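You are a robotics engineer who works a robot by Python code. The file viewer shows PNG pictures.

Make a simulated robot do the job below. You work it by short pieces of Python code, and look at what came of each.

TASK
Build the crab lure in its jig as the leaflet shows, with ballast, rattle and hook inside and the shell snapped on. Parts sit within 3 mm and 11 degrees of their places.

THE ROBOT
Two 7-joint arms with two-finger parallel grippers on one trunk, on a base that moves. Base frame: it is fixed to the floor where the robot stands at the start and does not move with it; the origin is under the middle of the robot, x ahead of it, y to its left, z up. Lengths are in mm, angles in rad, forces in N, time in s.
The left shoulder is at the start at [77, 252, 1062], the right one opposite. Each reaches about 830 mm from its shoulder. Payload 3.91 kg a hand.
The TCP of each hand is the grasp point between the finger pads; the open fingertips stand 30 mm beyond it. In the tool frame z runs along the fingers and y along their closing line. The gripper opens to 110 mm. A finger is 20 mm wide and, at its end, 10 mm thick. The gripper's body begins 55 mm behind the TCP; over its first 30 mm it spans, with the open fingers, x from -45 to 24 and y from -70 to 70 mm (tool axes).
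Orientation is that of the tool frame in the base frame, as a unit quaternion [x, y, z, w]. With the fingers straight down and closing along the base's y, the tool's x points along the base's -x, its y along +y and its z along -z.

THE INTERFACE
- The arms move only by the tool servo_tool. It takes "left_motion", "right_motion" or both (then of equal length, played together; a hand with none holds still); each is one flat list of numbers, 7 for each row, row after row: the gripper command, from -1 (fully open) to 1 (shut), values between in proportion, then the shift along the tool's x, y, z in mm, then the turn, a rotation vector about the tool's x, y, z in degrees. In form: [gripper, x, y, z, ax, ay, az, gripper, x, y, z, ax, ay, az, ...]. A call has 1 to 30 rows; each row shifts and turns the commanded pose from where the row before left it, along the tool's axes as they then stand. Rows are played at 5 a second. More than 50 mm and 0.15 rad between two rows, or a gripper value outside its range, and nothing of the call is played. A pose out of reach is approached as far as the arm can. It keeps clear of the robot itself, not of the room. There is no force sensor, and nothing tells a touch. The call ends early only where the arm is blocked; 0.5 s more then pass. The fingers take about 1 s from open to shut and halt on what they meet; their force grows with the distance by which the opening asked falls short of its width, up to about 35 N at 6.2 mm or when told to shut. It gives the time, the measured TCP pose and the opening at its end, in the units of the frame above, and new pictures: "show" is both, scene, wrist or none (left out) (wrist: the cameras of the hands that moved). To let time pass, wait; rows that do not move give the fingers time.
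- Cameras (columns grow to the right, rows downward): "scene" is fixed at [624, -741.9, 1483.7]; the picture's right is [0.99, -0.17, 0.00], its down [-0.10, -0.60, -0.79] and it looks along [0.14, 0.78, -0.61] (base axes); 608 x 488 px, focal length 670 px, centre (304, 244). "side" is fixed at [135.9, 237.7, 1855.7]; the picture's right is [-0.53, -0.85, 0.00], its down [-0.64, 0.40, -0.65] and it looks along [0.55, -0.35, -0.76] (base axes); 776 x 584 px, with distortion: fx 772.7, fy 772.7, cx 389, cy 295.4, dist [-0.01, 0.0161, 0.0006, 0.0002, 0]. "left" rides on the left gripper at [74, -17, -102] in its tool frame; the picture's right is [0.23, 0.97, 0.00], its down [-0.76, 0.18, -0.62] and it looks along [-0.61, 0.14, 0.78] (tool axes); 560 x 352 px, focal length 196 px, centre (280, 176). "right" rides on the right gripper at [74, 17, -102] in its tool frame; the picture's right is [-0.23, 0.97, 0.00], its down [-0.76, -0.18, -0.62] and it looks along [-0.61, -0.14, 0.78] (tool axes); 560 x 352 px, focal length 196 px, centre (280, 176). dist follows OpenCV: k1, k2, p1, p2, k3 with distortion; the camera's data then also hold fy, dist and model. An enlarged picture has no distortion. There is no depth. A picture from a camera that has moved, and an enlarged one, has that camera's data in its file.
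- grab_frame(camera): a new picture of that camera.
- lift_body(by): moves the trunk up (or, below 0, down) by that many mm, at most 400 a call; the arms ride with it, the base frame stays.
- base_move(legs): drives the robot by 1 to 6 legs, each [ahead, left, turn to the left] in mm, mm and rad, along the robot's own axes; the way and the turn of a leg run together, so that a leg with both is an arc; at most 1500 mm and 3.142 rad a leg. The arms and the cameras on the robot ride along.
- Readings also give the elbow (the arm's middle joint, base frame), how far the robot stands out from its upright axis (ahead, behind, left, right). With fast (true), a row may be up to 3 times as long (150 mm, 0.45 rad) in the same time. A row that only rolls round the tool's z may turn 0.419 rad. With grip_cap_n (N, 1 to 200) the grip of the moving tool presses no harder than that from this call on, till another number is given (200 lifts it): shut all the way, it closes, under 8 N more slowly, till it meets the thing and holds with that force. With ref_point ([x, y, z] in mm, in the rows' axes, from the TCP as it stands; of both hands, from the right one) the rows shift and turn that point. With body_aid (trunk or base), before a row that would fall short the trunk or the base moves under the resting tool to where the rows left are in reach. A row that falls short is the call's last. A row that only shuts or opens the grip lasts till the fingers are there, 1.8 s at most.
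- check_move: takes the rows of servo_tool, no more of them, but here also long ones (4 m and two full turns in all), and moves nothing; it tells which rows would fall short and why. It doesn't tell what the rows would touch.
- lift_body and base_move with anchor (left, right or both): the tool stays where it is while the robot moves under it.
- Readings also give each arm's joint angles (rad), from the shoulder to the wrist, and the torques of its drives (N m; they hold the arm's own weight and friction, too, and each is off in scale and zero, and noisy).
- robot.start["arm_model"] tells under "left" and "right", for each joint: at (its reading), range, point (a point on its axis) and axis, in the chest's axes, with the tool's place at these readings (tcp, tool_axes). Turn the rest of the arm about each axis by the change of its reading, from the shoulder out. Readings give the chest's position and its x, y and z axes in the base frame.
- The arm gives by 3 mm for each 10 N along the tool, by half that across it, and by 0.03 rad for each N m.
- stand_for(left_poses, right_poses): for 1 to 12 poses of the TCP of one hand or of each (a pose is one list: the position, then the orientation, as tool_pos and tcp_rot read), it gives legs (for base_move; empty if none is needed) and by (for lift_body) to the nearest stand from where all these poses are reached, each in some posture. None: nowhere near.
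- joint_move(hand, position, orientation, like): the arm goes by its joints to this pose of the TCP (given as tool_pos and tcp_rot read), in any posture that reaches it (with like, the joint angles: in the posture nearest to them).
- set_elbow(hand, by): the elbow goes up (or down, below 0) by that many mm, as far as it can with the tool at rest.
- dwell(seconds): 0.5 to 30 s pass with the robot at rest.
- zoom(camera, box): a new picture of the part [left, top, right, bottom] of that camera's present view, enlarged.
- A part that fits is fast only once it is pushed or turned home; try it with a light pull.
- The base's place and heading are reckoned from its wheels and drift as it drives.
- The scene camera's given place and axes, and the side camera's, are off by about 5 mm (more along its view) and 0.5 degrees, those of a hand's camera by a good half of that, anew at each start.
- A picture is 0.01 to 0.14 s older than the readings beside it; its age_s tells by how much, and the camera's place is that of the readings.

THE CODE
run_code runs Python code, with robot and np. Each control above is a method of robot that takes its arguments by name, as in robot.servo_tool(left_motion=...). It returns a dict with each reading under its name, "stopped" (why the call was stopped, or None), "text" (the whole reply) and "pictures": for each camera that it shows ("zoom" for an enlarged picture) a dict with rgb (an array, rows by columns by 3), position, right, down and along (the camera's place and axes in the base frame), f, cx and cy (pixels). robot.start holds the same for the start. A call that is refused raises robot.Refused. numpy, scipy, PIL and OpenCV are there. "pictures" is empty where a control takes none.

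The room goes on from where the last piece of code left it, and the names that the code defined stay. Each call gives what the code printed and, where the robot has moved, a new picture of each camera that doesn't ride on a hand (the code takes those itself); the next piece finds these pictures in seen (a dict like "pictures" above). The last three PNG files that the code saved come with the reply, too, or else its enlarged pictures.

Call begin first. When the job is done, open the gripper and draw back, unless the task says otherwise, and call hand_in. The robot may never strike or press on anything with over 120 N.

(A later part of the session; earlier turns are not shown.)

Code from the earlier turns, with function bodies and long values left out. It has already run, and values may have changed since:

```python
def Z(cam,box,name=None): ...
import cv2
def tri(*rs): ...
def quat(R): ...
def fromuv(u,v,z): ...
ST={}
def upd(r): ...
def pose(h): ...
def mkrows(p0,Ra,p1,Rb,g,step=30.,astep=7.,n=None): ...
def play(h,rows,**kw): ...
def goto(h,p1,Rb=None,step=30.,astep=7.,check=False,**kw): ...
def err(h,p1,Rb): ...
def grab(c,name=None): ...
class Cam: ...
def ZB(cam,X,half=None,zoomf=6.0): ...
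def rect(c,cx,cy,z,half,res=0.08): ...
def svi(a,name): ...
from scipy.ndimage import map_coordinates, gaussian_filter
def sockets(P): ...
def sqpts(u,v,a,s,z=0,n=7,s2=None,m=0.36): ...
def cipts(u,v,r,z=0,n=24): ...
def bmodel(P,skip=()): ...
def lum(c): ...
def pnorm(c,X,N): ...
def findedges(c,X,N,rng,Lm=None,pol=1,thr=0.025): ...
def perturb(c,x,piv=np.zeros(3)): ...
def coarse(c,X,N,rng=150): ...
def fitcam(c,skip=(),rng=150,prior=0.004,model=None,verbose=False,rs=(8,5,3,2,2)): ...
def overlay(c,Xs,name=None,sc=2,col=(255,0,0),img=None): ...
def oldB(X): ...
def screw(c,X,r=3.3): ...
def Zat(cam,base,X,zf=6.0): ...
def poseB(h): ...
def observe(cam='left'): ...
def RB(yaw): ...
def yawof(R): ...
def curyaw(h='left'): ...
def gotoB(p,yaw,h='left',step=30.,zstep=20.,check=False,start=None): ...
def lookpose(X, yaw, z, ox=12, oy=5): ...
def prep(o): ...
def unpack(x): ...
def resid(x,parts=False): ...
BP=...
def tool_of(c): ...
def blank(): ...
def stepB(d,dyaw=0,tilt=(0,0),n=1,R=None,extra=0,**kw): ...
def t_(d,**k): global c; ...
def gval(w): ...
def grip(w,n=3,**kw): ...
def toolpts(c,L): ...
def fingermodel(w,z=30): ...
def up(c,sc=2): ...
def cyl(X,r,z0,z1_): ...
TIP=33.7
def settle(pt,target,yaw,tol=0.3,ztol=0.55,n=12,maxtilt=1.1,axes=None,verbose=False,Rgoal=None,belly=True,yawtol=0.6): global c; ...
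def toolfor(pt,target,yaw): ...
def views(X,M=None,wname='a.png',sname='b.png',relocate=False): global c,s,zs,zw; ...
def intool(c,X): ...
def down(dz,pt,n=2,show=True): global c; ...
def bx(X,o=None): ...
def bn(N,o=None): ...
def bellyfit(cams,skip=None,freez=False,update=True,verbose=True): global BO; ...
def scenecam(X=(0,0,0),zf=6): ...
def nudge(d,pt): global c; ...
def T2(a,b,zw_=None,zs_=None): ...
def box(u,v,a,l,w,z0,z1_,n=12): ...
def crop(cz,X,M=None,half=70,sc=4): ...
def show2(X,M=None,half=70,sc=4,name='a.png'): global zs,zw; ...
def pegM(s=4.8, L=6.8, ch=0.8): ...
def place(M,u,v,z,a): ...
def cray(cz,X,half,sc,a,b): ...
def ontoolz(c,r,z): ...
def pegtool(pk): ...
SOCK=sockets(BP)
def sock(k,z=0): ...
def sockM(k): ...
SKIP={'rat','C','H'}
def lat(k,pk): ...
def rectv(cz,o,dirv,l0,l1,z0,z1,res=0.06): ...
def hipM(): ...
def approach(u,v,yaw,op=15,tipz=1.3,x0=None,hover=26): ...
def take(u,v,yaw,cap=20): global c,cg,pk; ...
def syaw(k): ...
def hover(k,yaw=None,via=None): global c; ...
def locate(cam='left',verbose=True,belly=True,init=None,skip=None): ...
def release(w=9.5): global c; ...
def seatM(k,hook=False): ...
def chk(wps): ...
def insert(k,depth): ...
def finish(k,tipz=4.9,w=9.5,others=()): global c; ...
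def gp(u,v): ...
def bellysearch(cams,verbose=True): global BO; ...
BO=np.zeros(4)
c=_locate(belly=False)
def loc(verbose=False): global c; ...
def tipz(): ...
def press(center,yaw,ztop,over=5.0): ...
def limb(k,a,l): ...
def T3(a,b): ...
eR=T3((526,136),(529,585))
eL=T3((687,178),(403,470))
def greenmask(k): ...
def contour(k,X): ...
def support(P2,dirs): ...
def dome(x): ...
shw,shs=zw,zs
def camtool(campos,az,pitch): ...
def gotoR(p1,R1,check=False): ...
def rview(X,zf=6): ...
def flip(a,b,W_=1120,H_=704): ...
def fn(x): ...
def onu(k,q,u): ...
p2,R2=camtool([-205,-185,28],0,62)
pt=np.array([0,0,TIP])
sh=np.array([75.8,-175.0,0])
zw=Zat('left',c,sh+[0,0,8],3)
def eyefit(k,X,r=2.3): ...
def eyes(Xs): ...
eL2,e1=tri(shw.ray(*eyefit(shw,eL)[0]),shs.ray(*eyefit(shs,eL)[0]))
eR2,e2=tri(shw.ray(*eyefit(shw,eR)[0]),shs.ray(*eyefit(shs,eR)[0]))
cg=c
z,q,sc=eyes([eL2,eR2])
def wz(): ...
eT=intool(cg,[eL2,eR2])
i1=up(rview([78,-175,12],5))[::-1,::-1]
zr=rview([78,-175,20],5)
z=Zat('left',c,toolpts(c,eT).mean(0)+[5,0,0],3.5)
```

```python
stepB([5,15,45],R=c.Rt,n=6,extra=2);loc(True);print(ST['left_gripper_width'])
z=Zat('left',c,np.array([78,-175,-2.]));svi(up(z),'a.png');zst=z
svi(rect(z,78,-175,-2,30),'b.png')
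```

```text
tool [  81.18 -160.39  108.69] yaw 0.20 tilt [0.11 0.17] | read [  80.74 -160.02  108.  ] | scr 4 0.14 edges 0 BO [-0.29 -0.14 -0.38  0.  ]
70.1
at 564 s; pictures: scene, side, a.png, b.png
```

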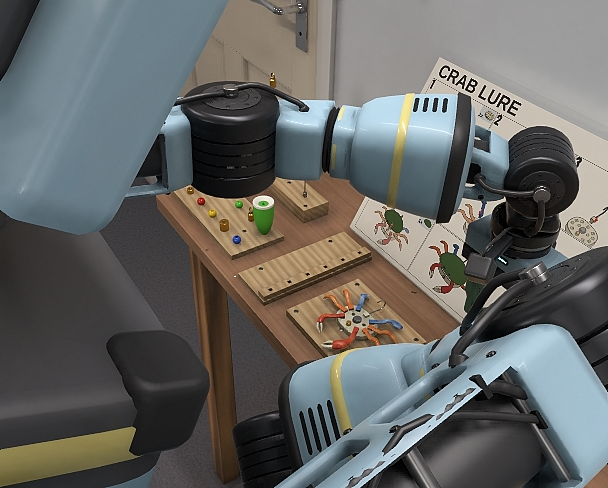

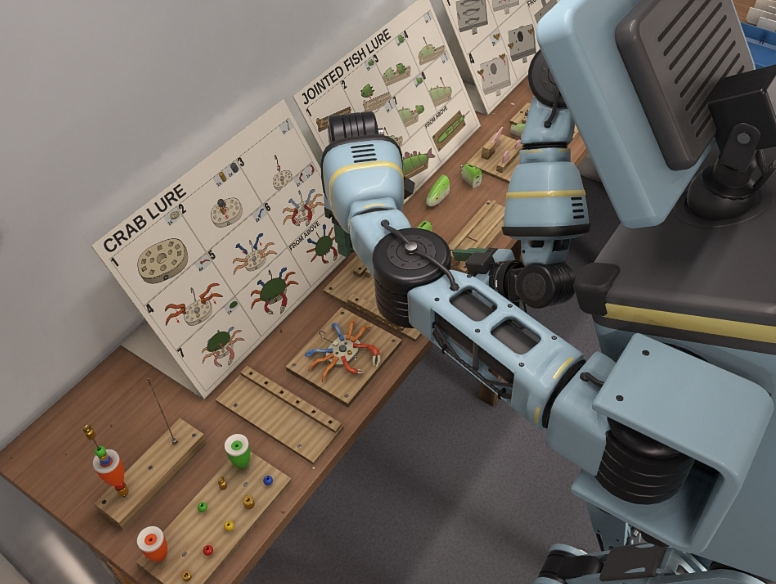

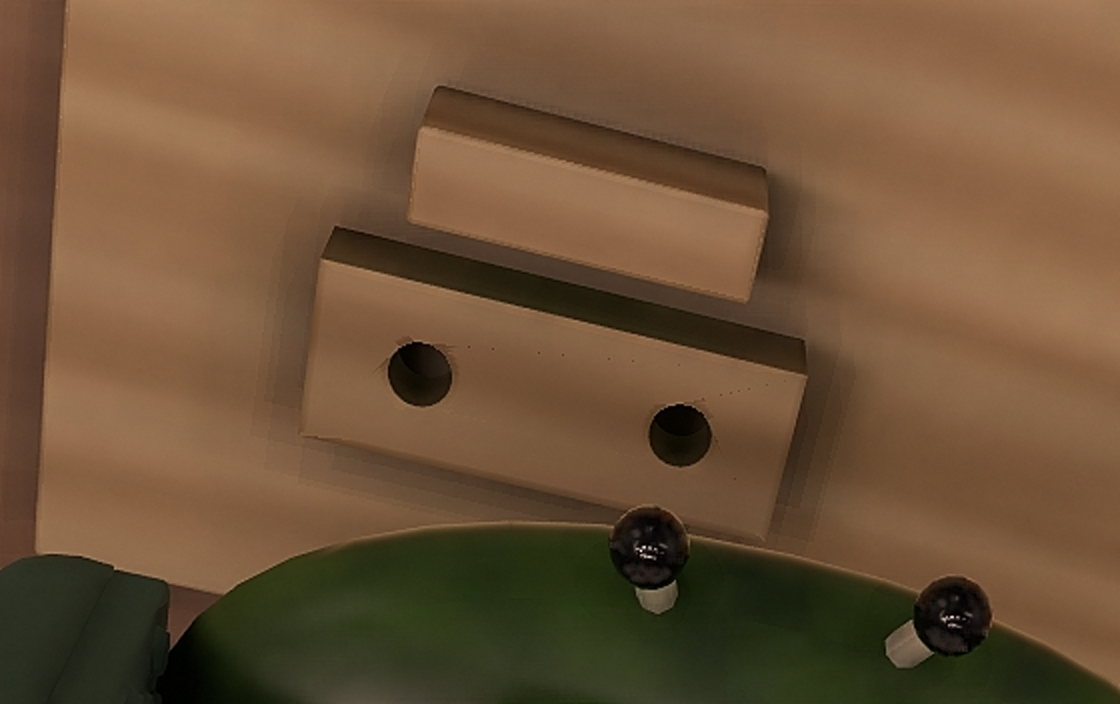

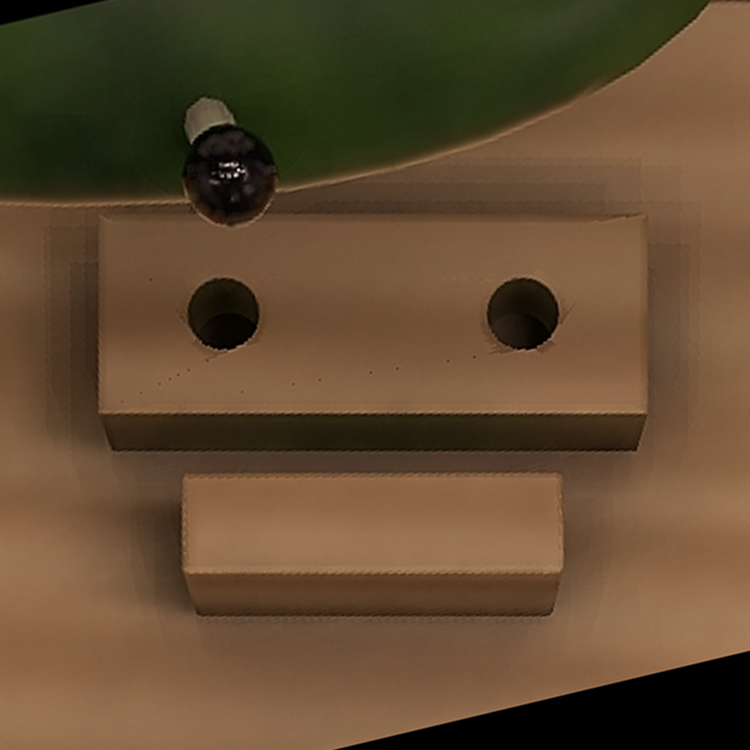

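```python
qe=np.array([(952.5,615),(649.5,546)])/2
eM=np.array([ontoolz(c,zst.ray(*q),eT[i][2]) for i,q in enumerate(qe)]);print(eM,eT,eM-eT)
dS=(eM-eT).mean(0)
pinsT=intool(cg,[[82.92,-162.92,-9.5],[82.92,-186.92,-9.5]])+dS;ps=pinsT.mean(0);print(pinsT,ps)
gotoB([20,-40,115],0);gotoB([12,0,105],0);loc(True)
zw=Zat('left',c,np.zeros(3),5);zs=scenecam();bellysearch([zw,zs])
overlay(zw,np.vstack([seatM(k) for k in SOCK if k!='H']+[bx(bmodel(BP,SKIP)[0]),toolpts(c,eM)]),'a.png',col=(0,255,255))
for az,pit,cp in[(0,66,[-225,-60,12]),(0,66,[-225,-100,12]),(0,62,[-225,-60,25]),(10,66,[-225,-80,12])]:
    p2,R2=camtool(cp,az,pit);print(az,pit,p2,p2+R2@[0,0,34]);gotoR(p2,R2,True)
```

```text
[[23.06  8.9  22.73]
 [23.11 -8.57 22.76]] [[22.8   8.81 22.73]
 [22.88 -8.72 22.76]] [[ 0.27  0.09 -0.  ]
 [ 0.24  0.14 -0.  ]]
[[ -6.89  12.09  44.91]
 [ -6.8  -11.91  44.83]] [-6.85  0.09 44.87]
tool [ 11.25   2.09 104.52] yaw 0.13 tilt [-0.04 -0.09] | read [ 11.25   1.23 103.92] | scr 4 0.07 edges 0 BO [-0.29 -0.14 -0.38  0.  ]
belly [-0.32 -0.17 -0.31  0.  ] inl 93
0 66 [-102.11  -77.09   37.36] [-71.05 -77.09  23.53]
every row is in reach
0 66 [-102.11 -117.09   37.36] [ -71.05 -117.09   23.53]
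every row is in reach
0 62 [-100.64  -77.09   41.73] [-70.62 -77.09  25.77]
every row is in reach
10 66 [-101.01  -75.49   37.36] [-70.42 -70.1   23.53]
every row is in reach
at 566 s; pictures: scene, side, a.png
```

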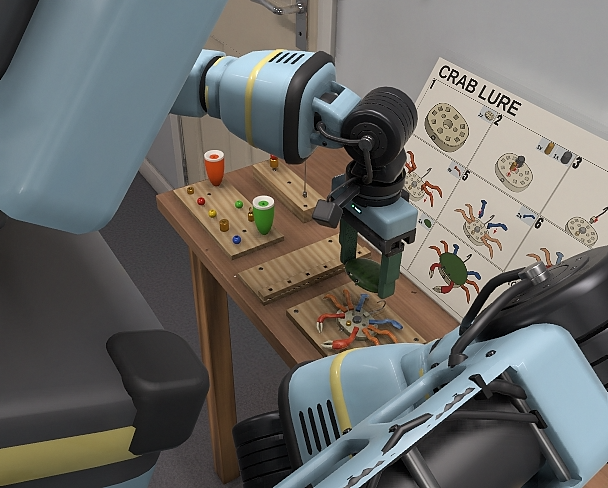

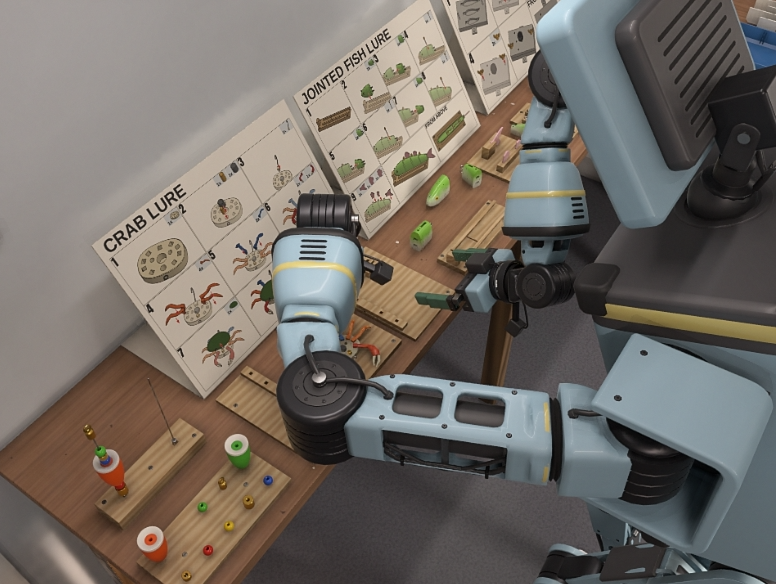

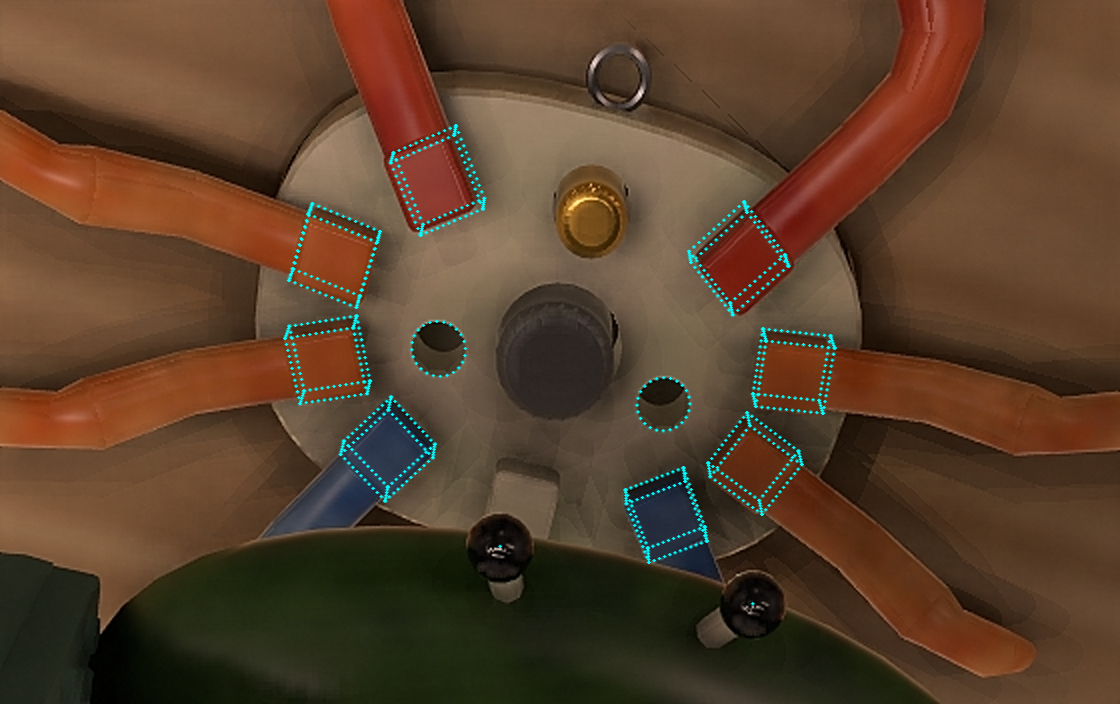

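```python
p2,R2=camtool([-240,-20,14],0,66);print(p2,p2+R2@[0,0,34]);gotoR(p2,R2,True)
r=gotoR(p2+[0,0,15],R2);r=gotoR(p2,R2);print(poseB('right')[0],ST['right_joint angles'])
yS=BO[2]+0.2
settle(ps,bx([3,0,25]),yS,tol=.8,maxtilt=.4,belly=False)
settle(ps,bx([3,0,7]),yS,tol=.5,maxtilt=.4,belly=False)
zr=rview([0,0,10],4.5);svi(up(zr)[::-1,::-1],'a.png')
svi(up(scenecam([0,0,10])),'b.png');svi(c.img,'c.png')
```

```text
[-117.11  -37.09   39.36] [-86.05 -37.09  25.53]
every row is in reach
[-116.68  -37.21   37.27] [1.868, -0.298, -2.161, 1.735, -2.721, 1.798, -0.857]
settled after 3 err [-0.15 -0.01 -0.4 ] rot [-0.07  0.06 -0.28] scr 4 0.11 edges 0
settled after 2 err [ 0.24 -0.07  0.06] rot [-0.09  0.08 -0.3 ] scr 3 0.01 edges 0
at 575 s; pictures: scene, side, a.png, b.png, c.png
```

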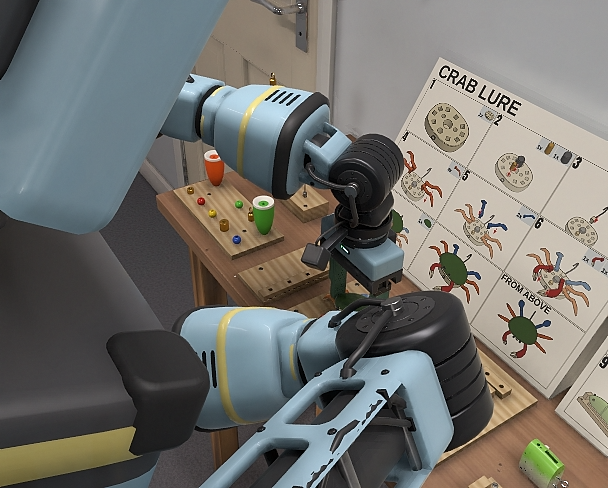

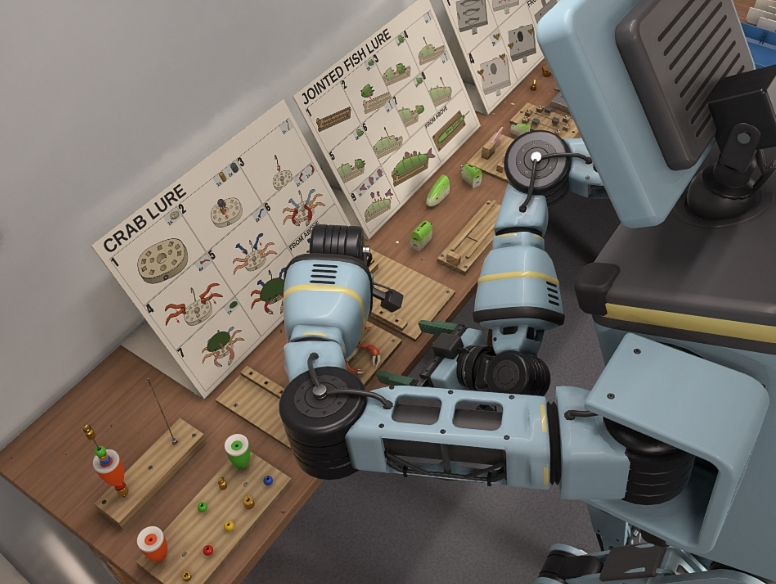

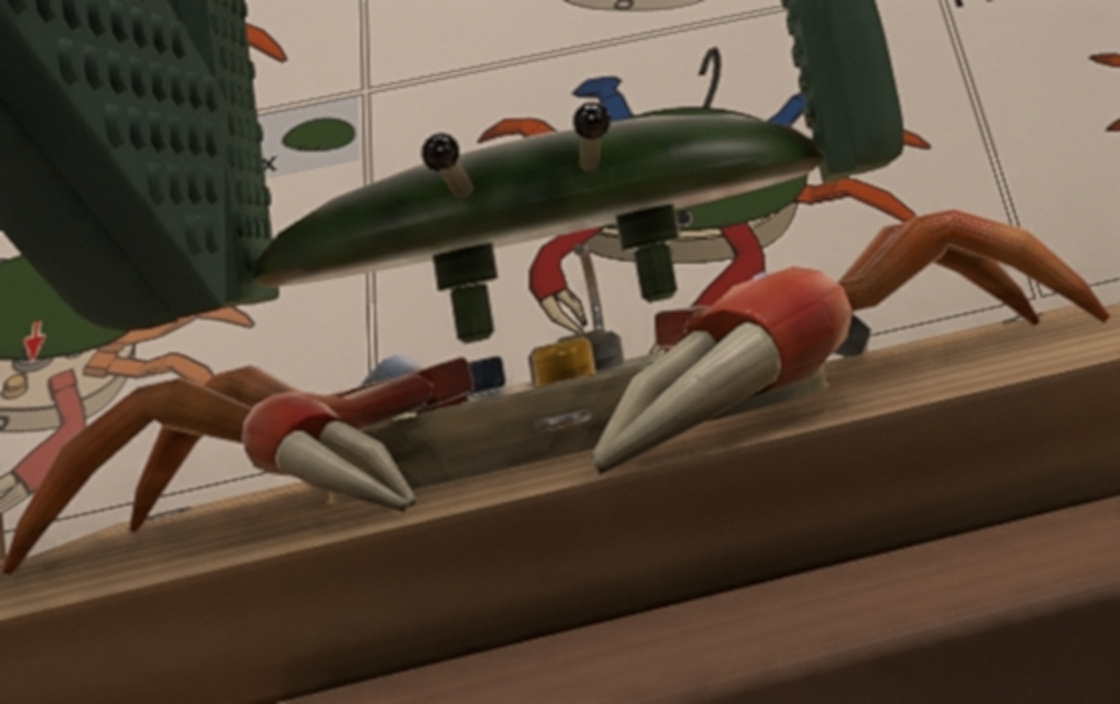

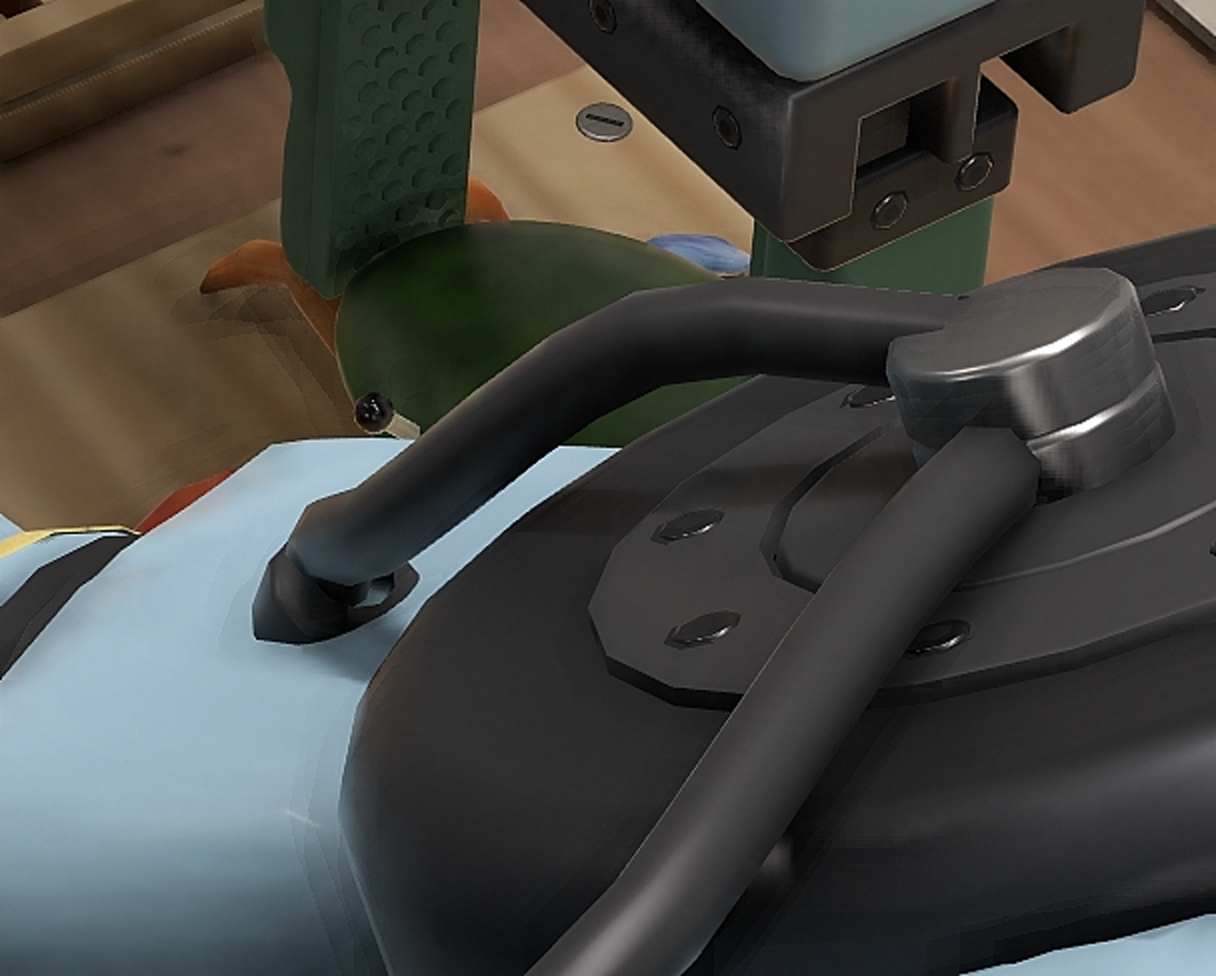

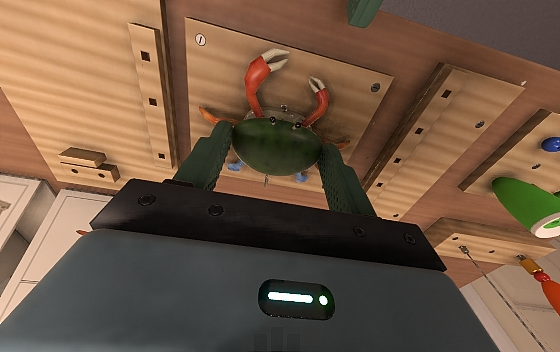

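```python
settle(ps,bx([3,0,1.8]),yS,tol=.25,maxtilt=.5,belly=False,n=16,yawtol=.45)
print(toolpts(c,pinsT),bx([[3,12,0],[3,-12,0]]))
i1=up(rview([0,0,8],5))[::-1,::-1]
def dn(dz):
    stepB([0,0,-dz],R=c.Rt,n=3,extra=3);loc();X=toolpts(c,ps);print('pins',X,'err',(bx([3,0,0])-X)[:2],'tip %.2f'%tipz(),'tq',ST['left_joint torques'][0],'w',ST['left_gripper_width'],len(c.scr));return X
X=dn(toolpts(c,ps)[2]+1.5)
i2=up(rview([0,0,8],5))[::-1,::-1];svi(np.vstack([i1[50:600],i2[50:600]]),'a.png')
z=Zat('left',c,toolpts(c,eM).mean(0)+[8,0,0],3.0);overlay(z,toolpts(c,eM),'b.png',col=(0,255,255))
```

```text
settled after 3 err [-0.01  0.12 -0.2 ] rot [-0.07  0.04 -0.28] scr 3 0.01 edges 0
[[  2.7   11.7    1.98]
 [  2.68 -12.3    2.03]] [[  2.74  11.81   0.  ]
 [  2.61 -12.19   0.  ]]
pins [ 2.42 -0.44 -0.61] err [0.26 0.25] tip 9.65 tq 16.19 w 70.1 3
at 579 s; pictures: scene, side, a.png, b.png
```

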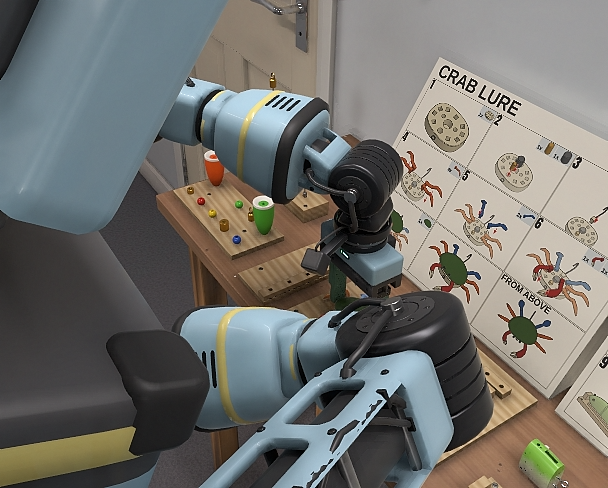

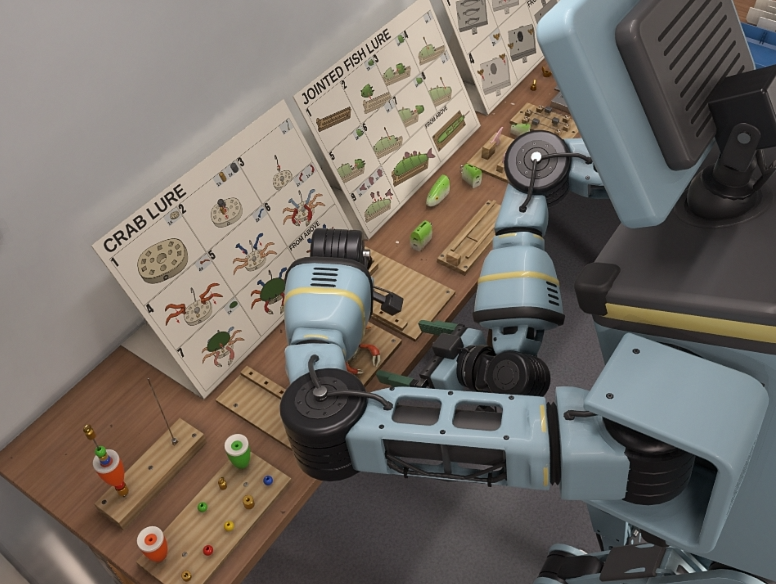

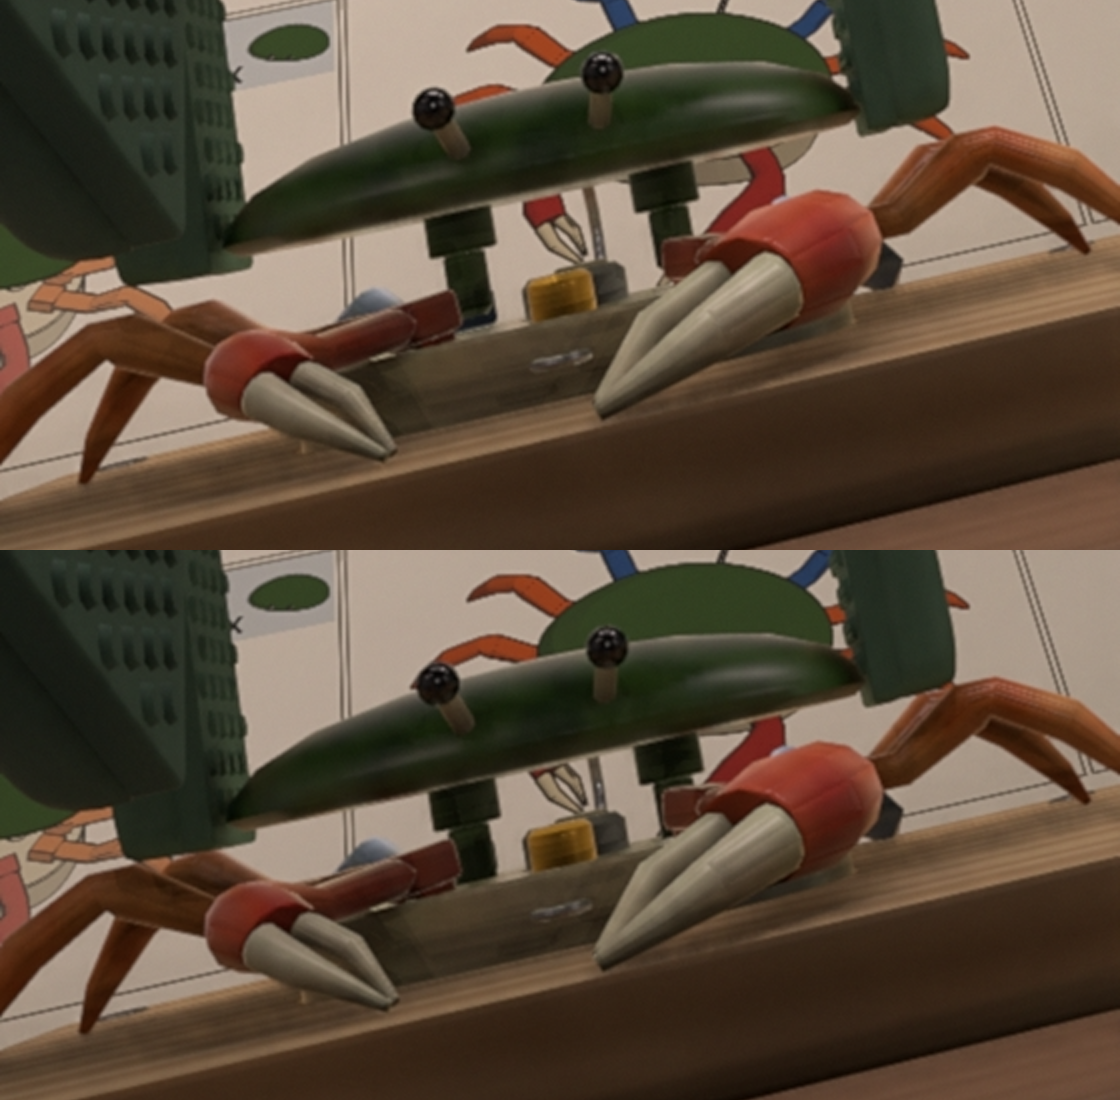

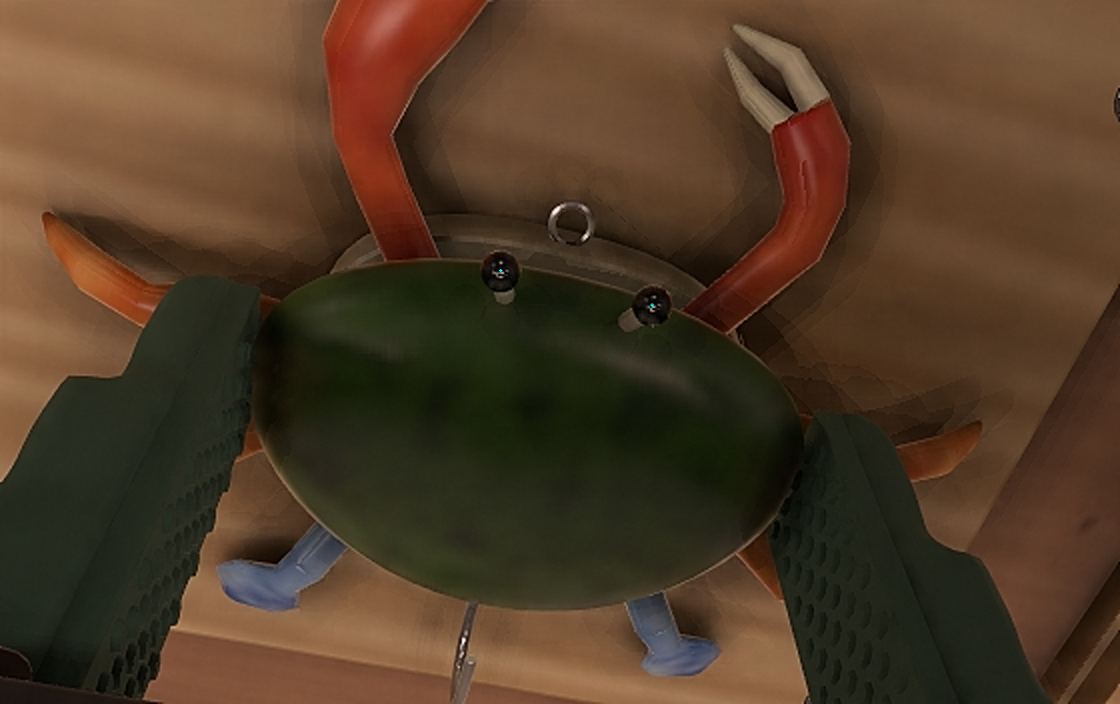

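```python
stepB([0.2,0.2,-1.0],R=c.Rt,n=2,extra=3);loc();X=toolpts(c,ps);print('pins',X,'err',(bx([3,0,0])-X)[:2],'tip %.2f'%tipz(),'tq',ST['left_joint torques'],c.tilt)
i2=up(rview([0,0,8],5))[::-1,::-1];svi(i2,'a.png')
z=Zat('left',c,toolpts(c,eM).mean(0)+[8,0,0],3.0);overlay(z,toolpts(c,eM),'b.png',col=(0,255,255))
```

```text
pins [ 2.6   0.19 -0.76] err [ 0.08 -0.38] tip 9.51 tq [15.92, -0.32, 5.72, -0.18, -0.26, 0.23, 0.31] [ 0.01 -0.05]
at 580 s; pictures: scene, side, a.png, b.png
```

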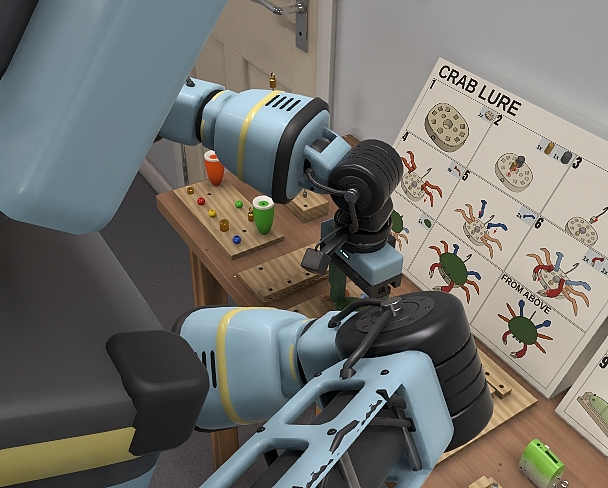

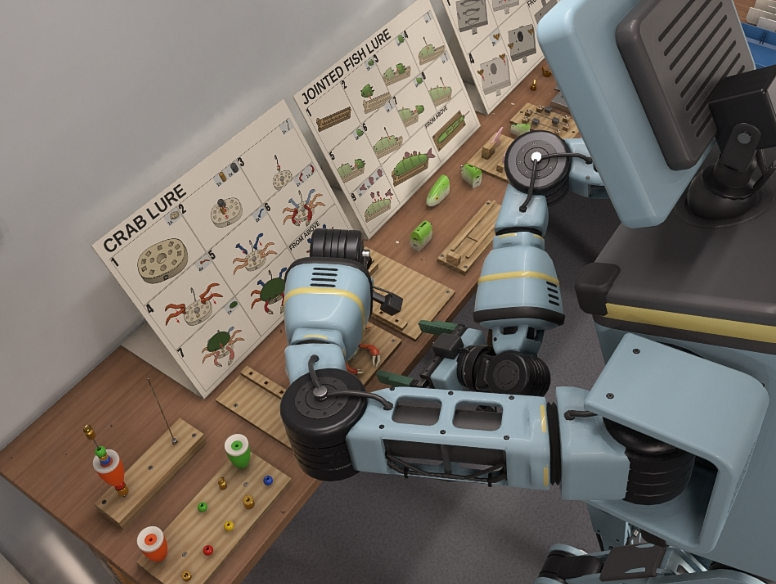

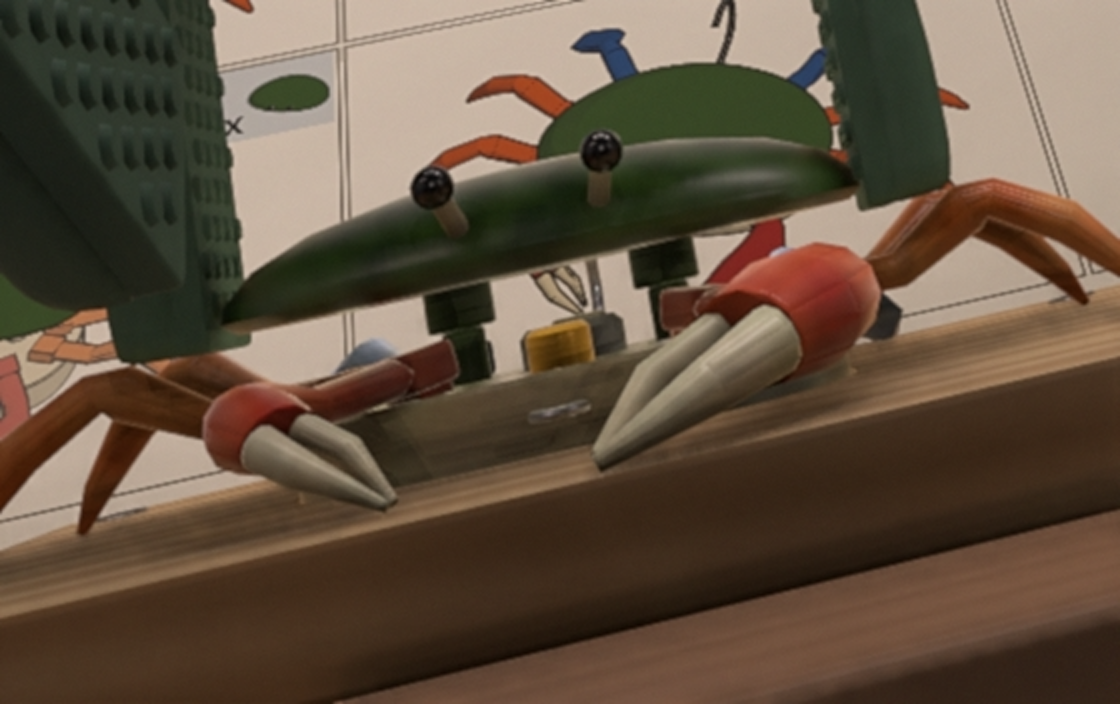

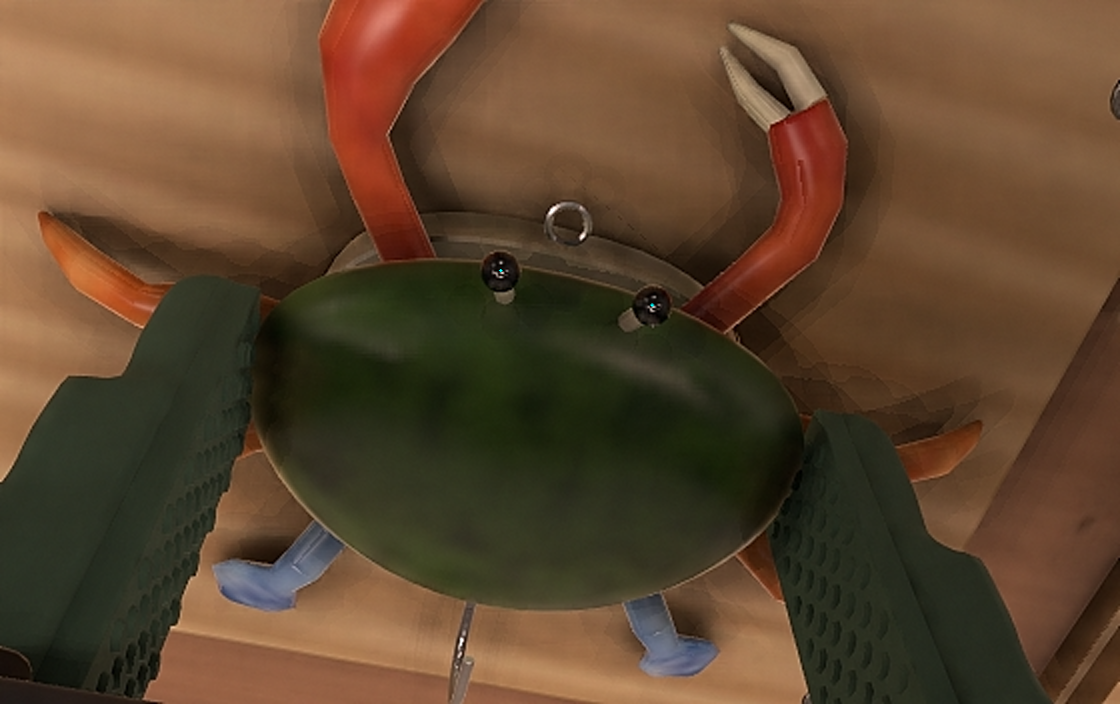

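```python
stepB([0,0,0.8],R=c.Rt,n=1,extra=3);loc();X=toolpts(c,ps);print('pins',X,'tq',ST['left_joint torques'][0])
print(grip(75.5,5));loc();print(toolpts(c,ps))
i2=up(rview([0,0,8],5))[::-1,::-1];svi(i2,'a.png')
eH=bx(np.array([eL2,eR2])-[79.92,-174.92,-2]);print(eH)
z=Zat('left',c,eH.mean(0)+[8,0,0],3.0);overlay(z,eH,'b.png',col=(0,255,255))
```

```text
pins [ 2.6   0.19 -0.92] tq 15.88
75.7
[ 2.4  -0.07 -0.28]
[[-27.17   8.63  14.71]
 [-27.28  -8.9   14.62]]
at 583 s; pictures: scene, side, a.png, b.png
```

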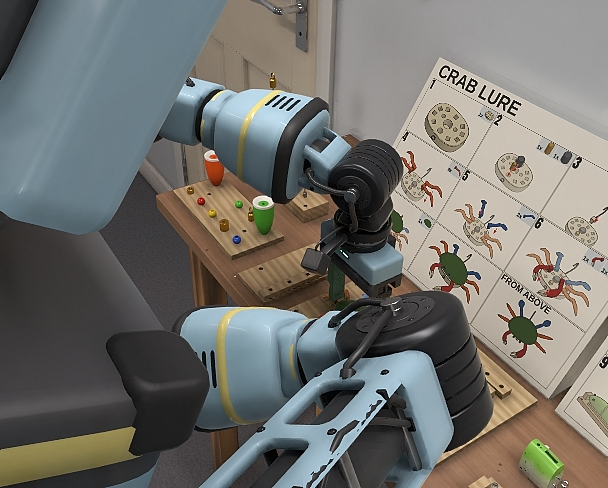

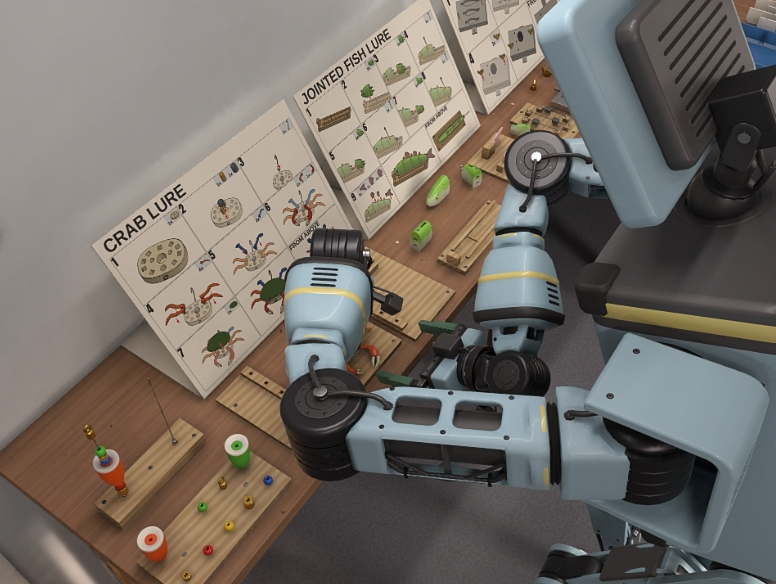

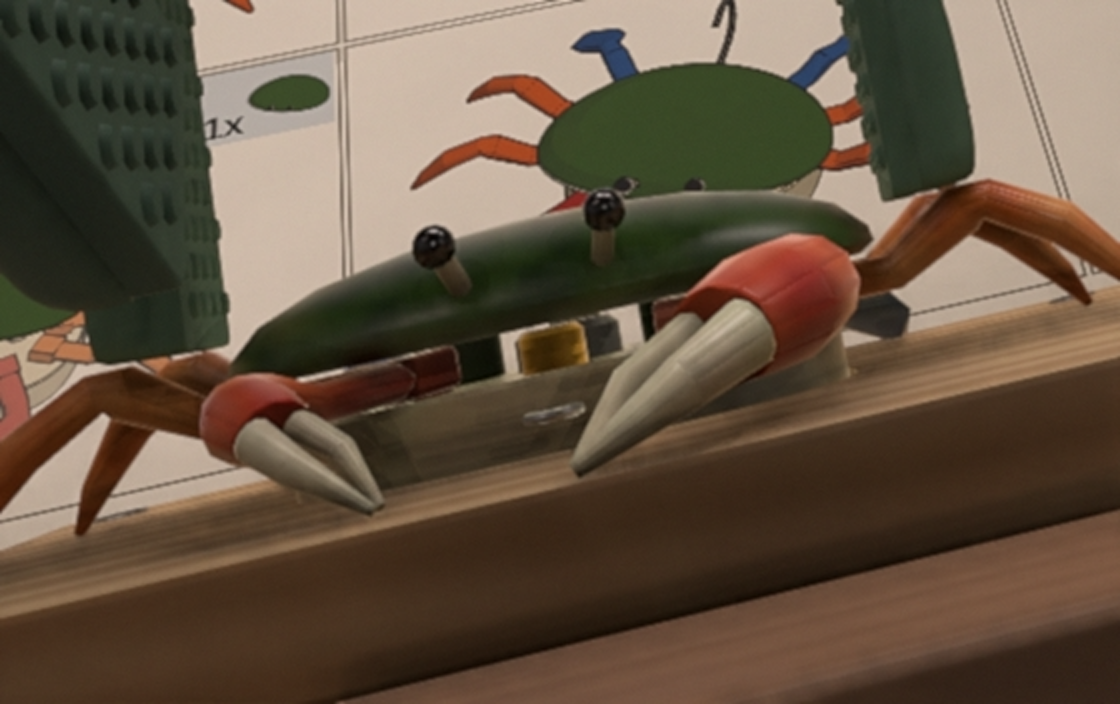

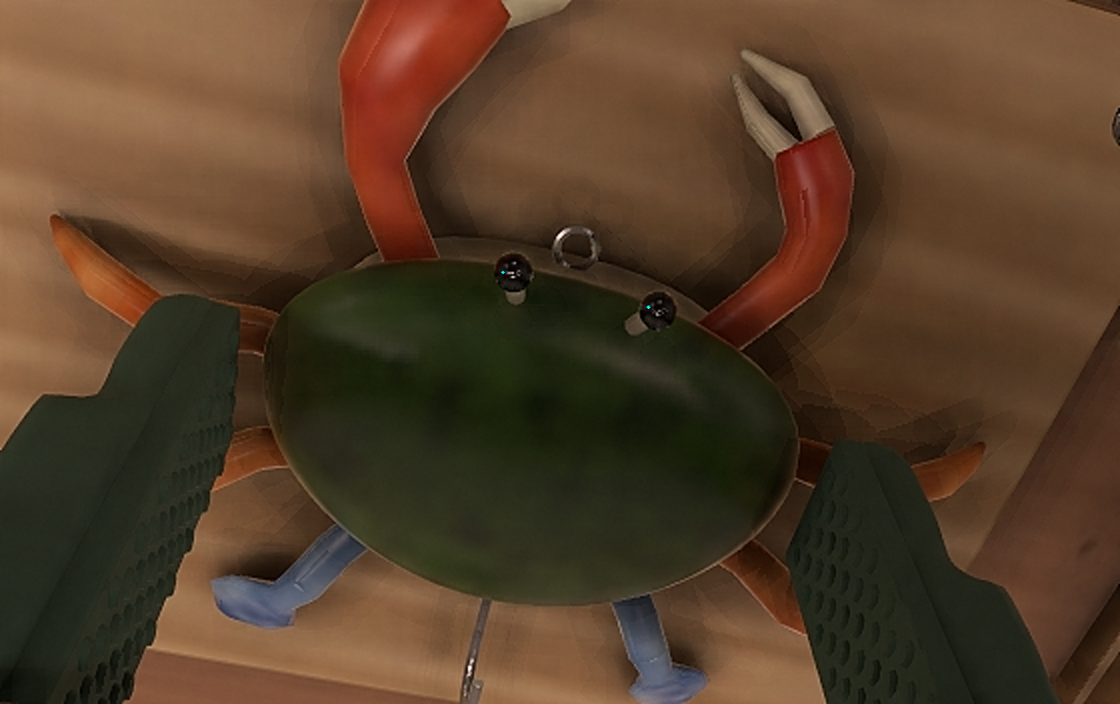

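```python
def rz(): return Z('right',RBOX)['rgb']
b_=Cam(grab('right'));q_=b_.proj(np.array([0,0,6.]));RBOX=[q_[0]-46.67,q_[1]-29.33,q_[0]+46.67,q_[1]+29.33]
def fl(im): return cv2.resize(im,None,fx=2,fy=2,interpolation=cv2.INTER_CUBIC)[::-1,::-1]
stepB([0,0,6],R=c.Rt,n=3);stepB([0,0,22],R=c.Rt,n=3,extra=1)
grip(0,5,grip_cap_n=10);loc(True)
i0=rz()
pt=np.array([0,0,TIP+.9])
settle(pt,[2.5,0,21],0,tol=.7,maxtilt=.5,belly=False)
tq0=ST['left_joint torques'][0];z0=tipz();tot=0;ims=[]
for dz in [3,2,2,2,2,2]:
    stepB([0,0,-dz],R=c.Rt,n=2,extra=3);loc();tot+=dz;print('cmd z %.2f'%(z0-tot),'tip z %.2f'%tipz(),'dtq %.2f'%(ST['left_joint torques'][0]-tq0),len(c.scr));ims.append(rz())
svi(np.vstack([fl(i0)[100:600],fl(ims[-1])[100:600]]),'a.png')
```

```text
tool [-3.92 -0.02 70.82] yaw 0.20 tilt [ 0.07 -0.06] | read [-3.81 -0.52 71.33] | scr 7 0.13 edges 0 BO [-0.32 -0.17 -0.31  0.  ]
settled after 2 err [ 0.48 -0.22  0.42] rot [-0.07  0.03 -0.2 ] scr 5 0.08 edges 0
cmd z 17.58 tip z 18.16 dtq 0.12 5
cmd z 15.58 tip z 17.14 dtq -0.28 5
cmd z 13.58 tip z 16.82 dtq -1.72 5
cmd z 11.58 tip z 16.73 dtq -2.89 5
cmd z 9.58 tip z 16.65 dtq -4.55 5
cmd z 7.58 tip z 16.58 dtq -6.97 5
at 599 s; pictures: scene, side, a.png
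```

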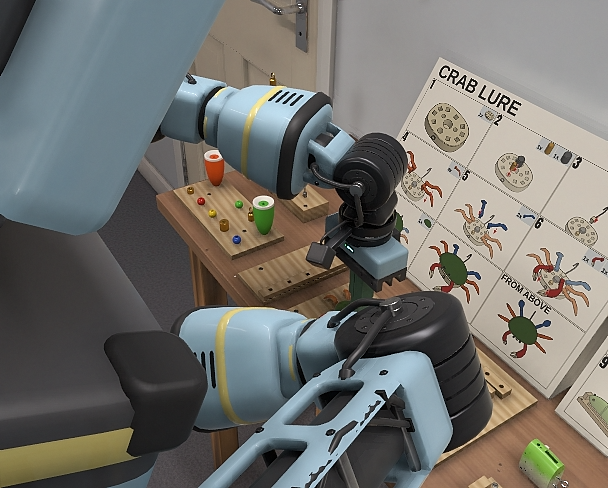

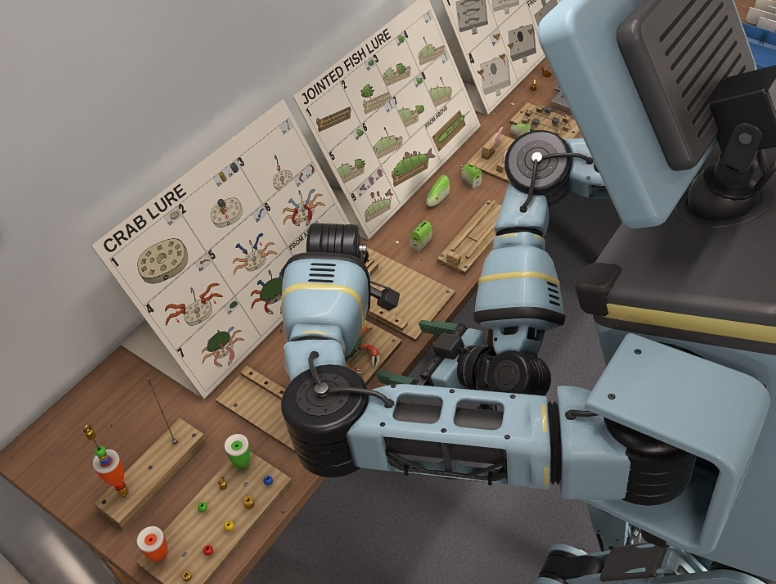

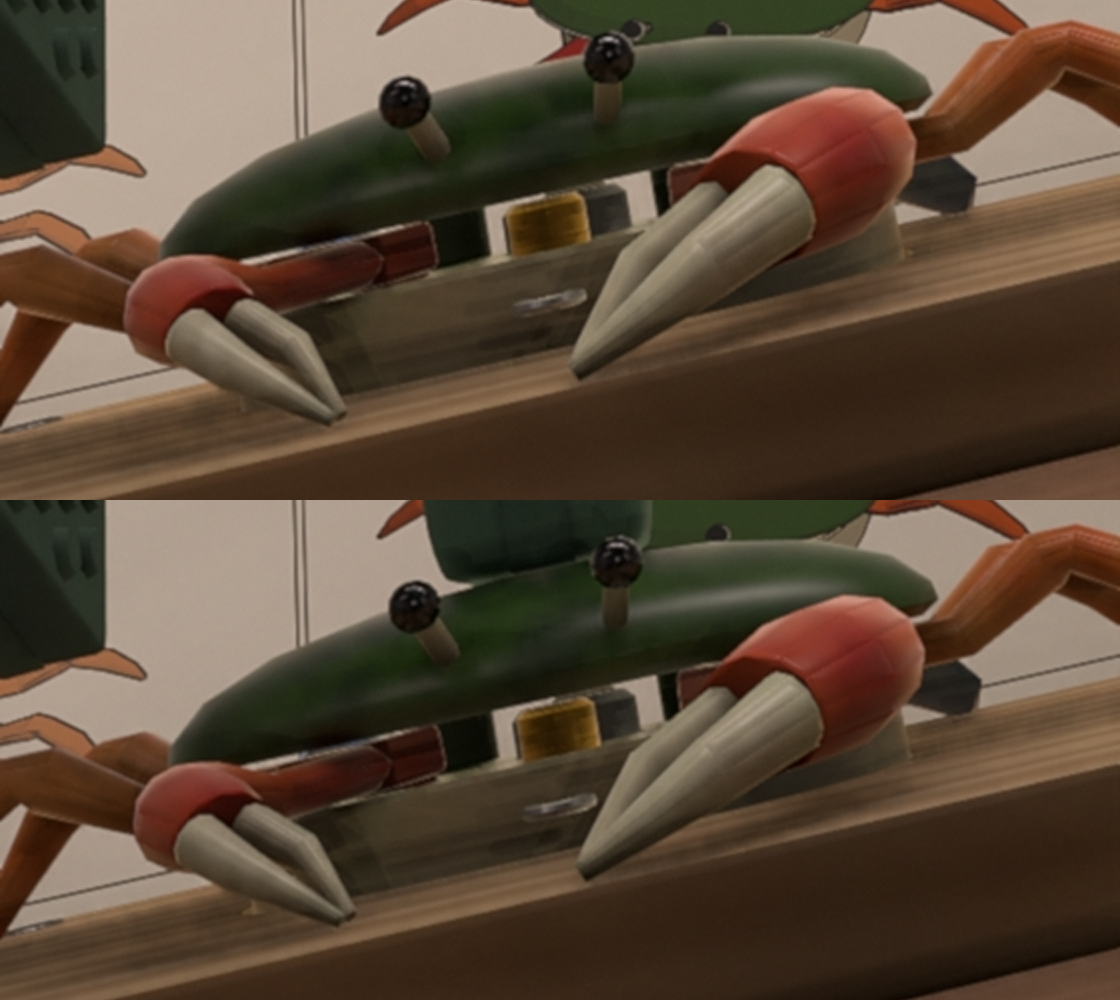

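```python
for dz in [2.5,2.5]:
    stepB([0,0,-dz],R=c.Rt,n=2,extra=3);loc();tot+=dz;print('cmd z %.2f'%(z0-tot),'tip z %.2f'%tipz(),'dtq %.2f'%(ST['left_joint torques'][0]-tq0),len(c.scr));ims.append(rz())
for dz in [6,5,3]:
    stepB([0,0,dz],R=c.Rt,n=3,extra=3);loc();tot-=dz;print('cmd z %.2f'%(z0-tot),'tip z %.2f'%tipz(),'dtq %.2f'%(ST['left_joint torques'][0]-tq0),len(c.scr))
stepB([0,0,35],R=c.Rt,n=4,extra=2);loc(True)
i1=rz()
svi(np.vstack([fl(i0)[100:550],fl(ims[-1])[100:550],fl(i1)[100:550]]),'a.png')
```

```text
cmd z 5.08 tip z 16.51 dtq -8.57 5
cmd z 2.58 tip z 16.45 dtq -10.20 5
cmd z 8.58 tip z 16.64 dtq -5.16 5
cmd z 13.58 tip z 16.87 dtq -1.86 5
cmd z 16.58 tip z 18.30 dtq 0.32 5
tool [ 2.31 -0.21 87.  ] yaw 0.20 tilt [ 0.07 -0.1 ] | read [ 2.49 -0.86 87.33] | scr 7 0.10 edges 0 BO [-0.32 -0.17 -0.31  0.  ]
at 606 s; pictures: scene, side, a.png
```

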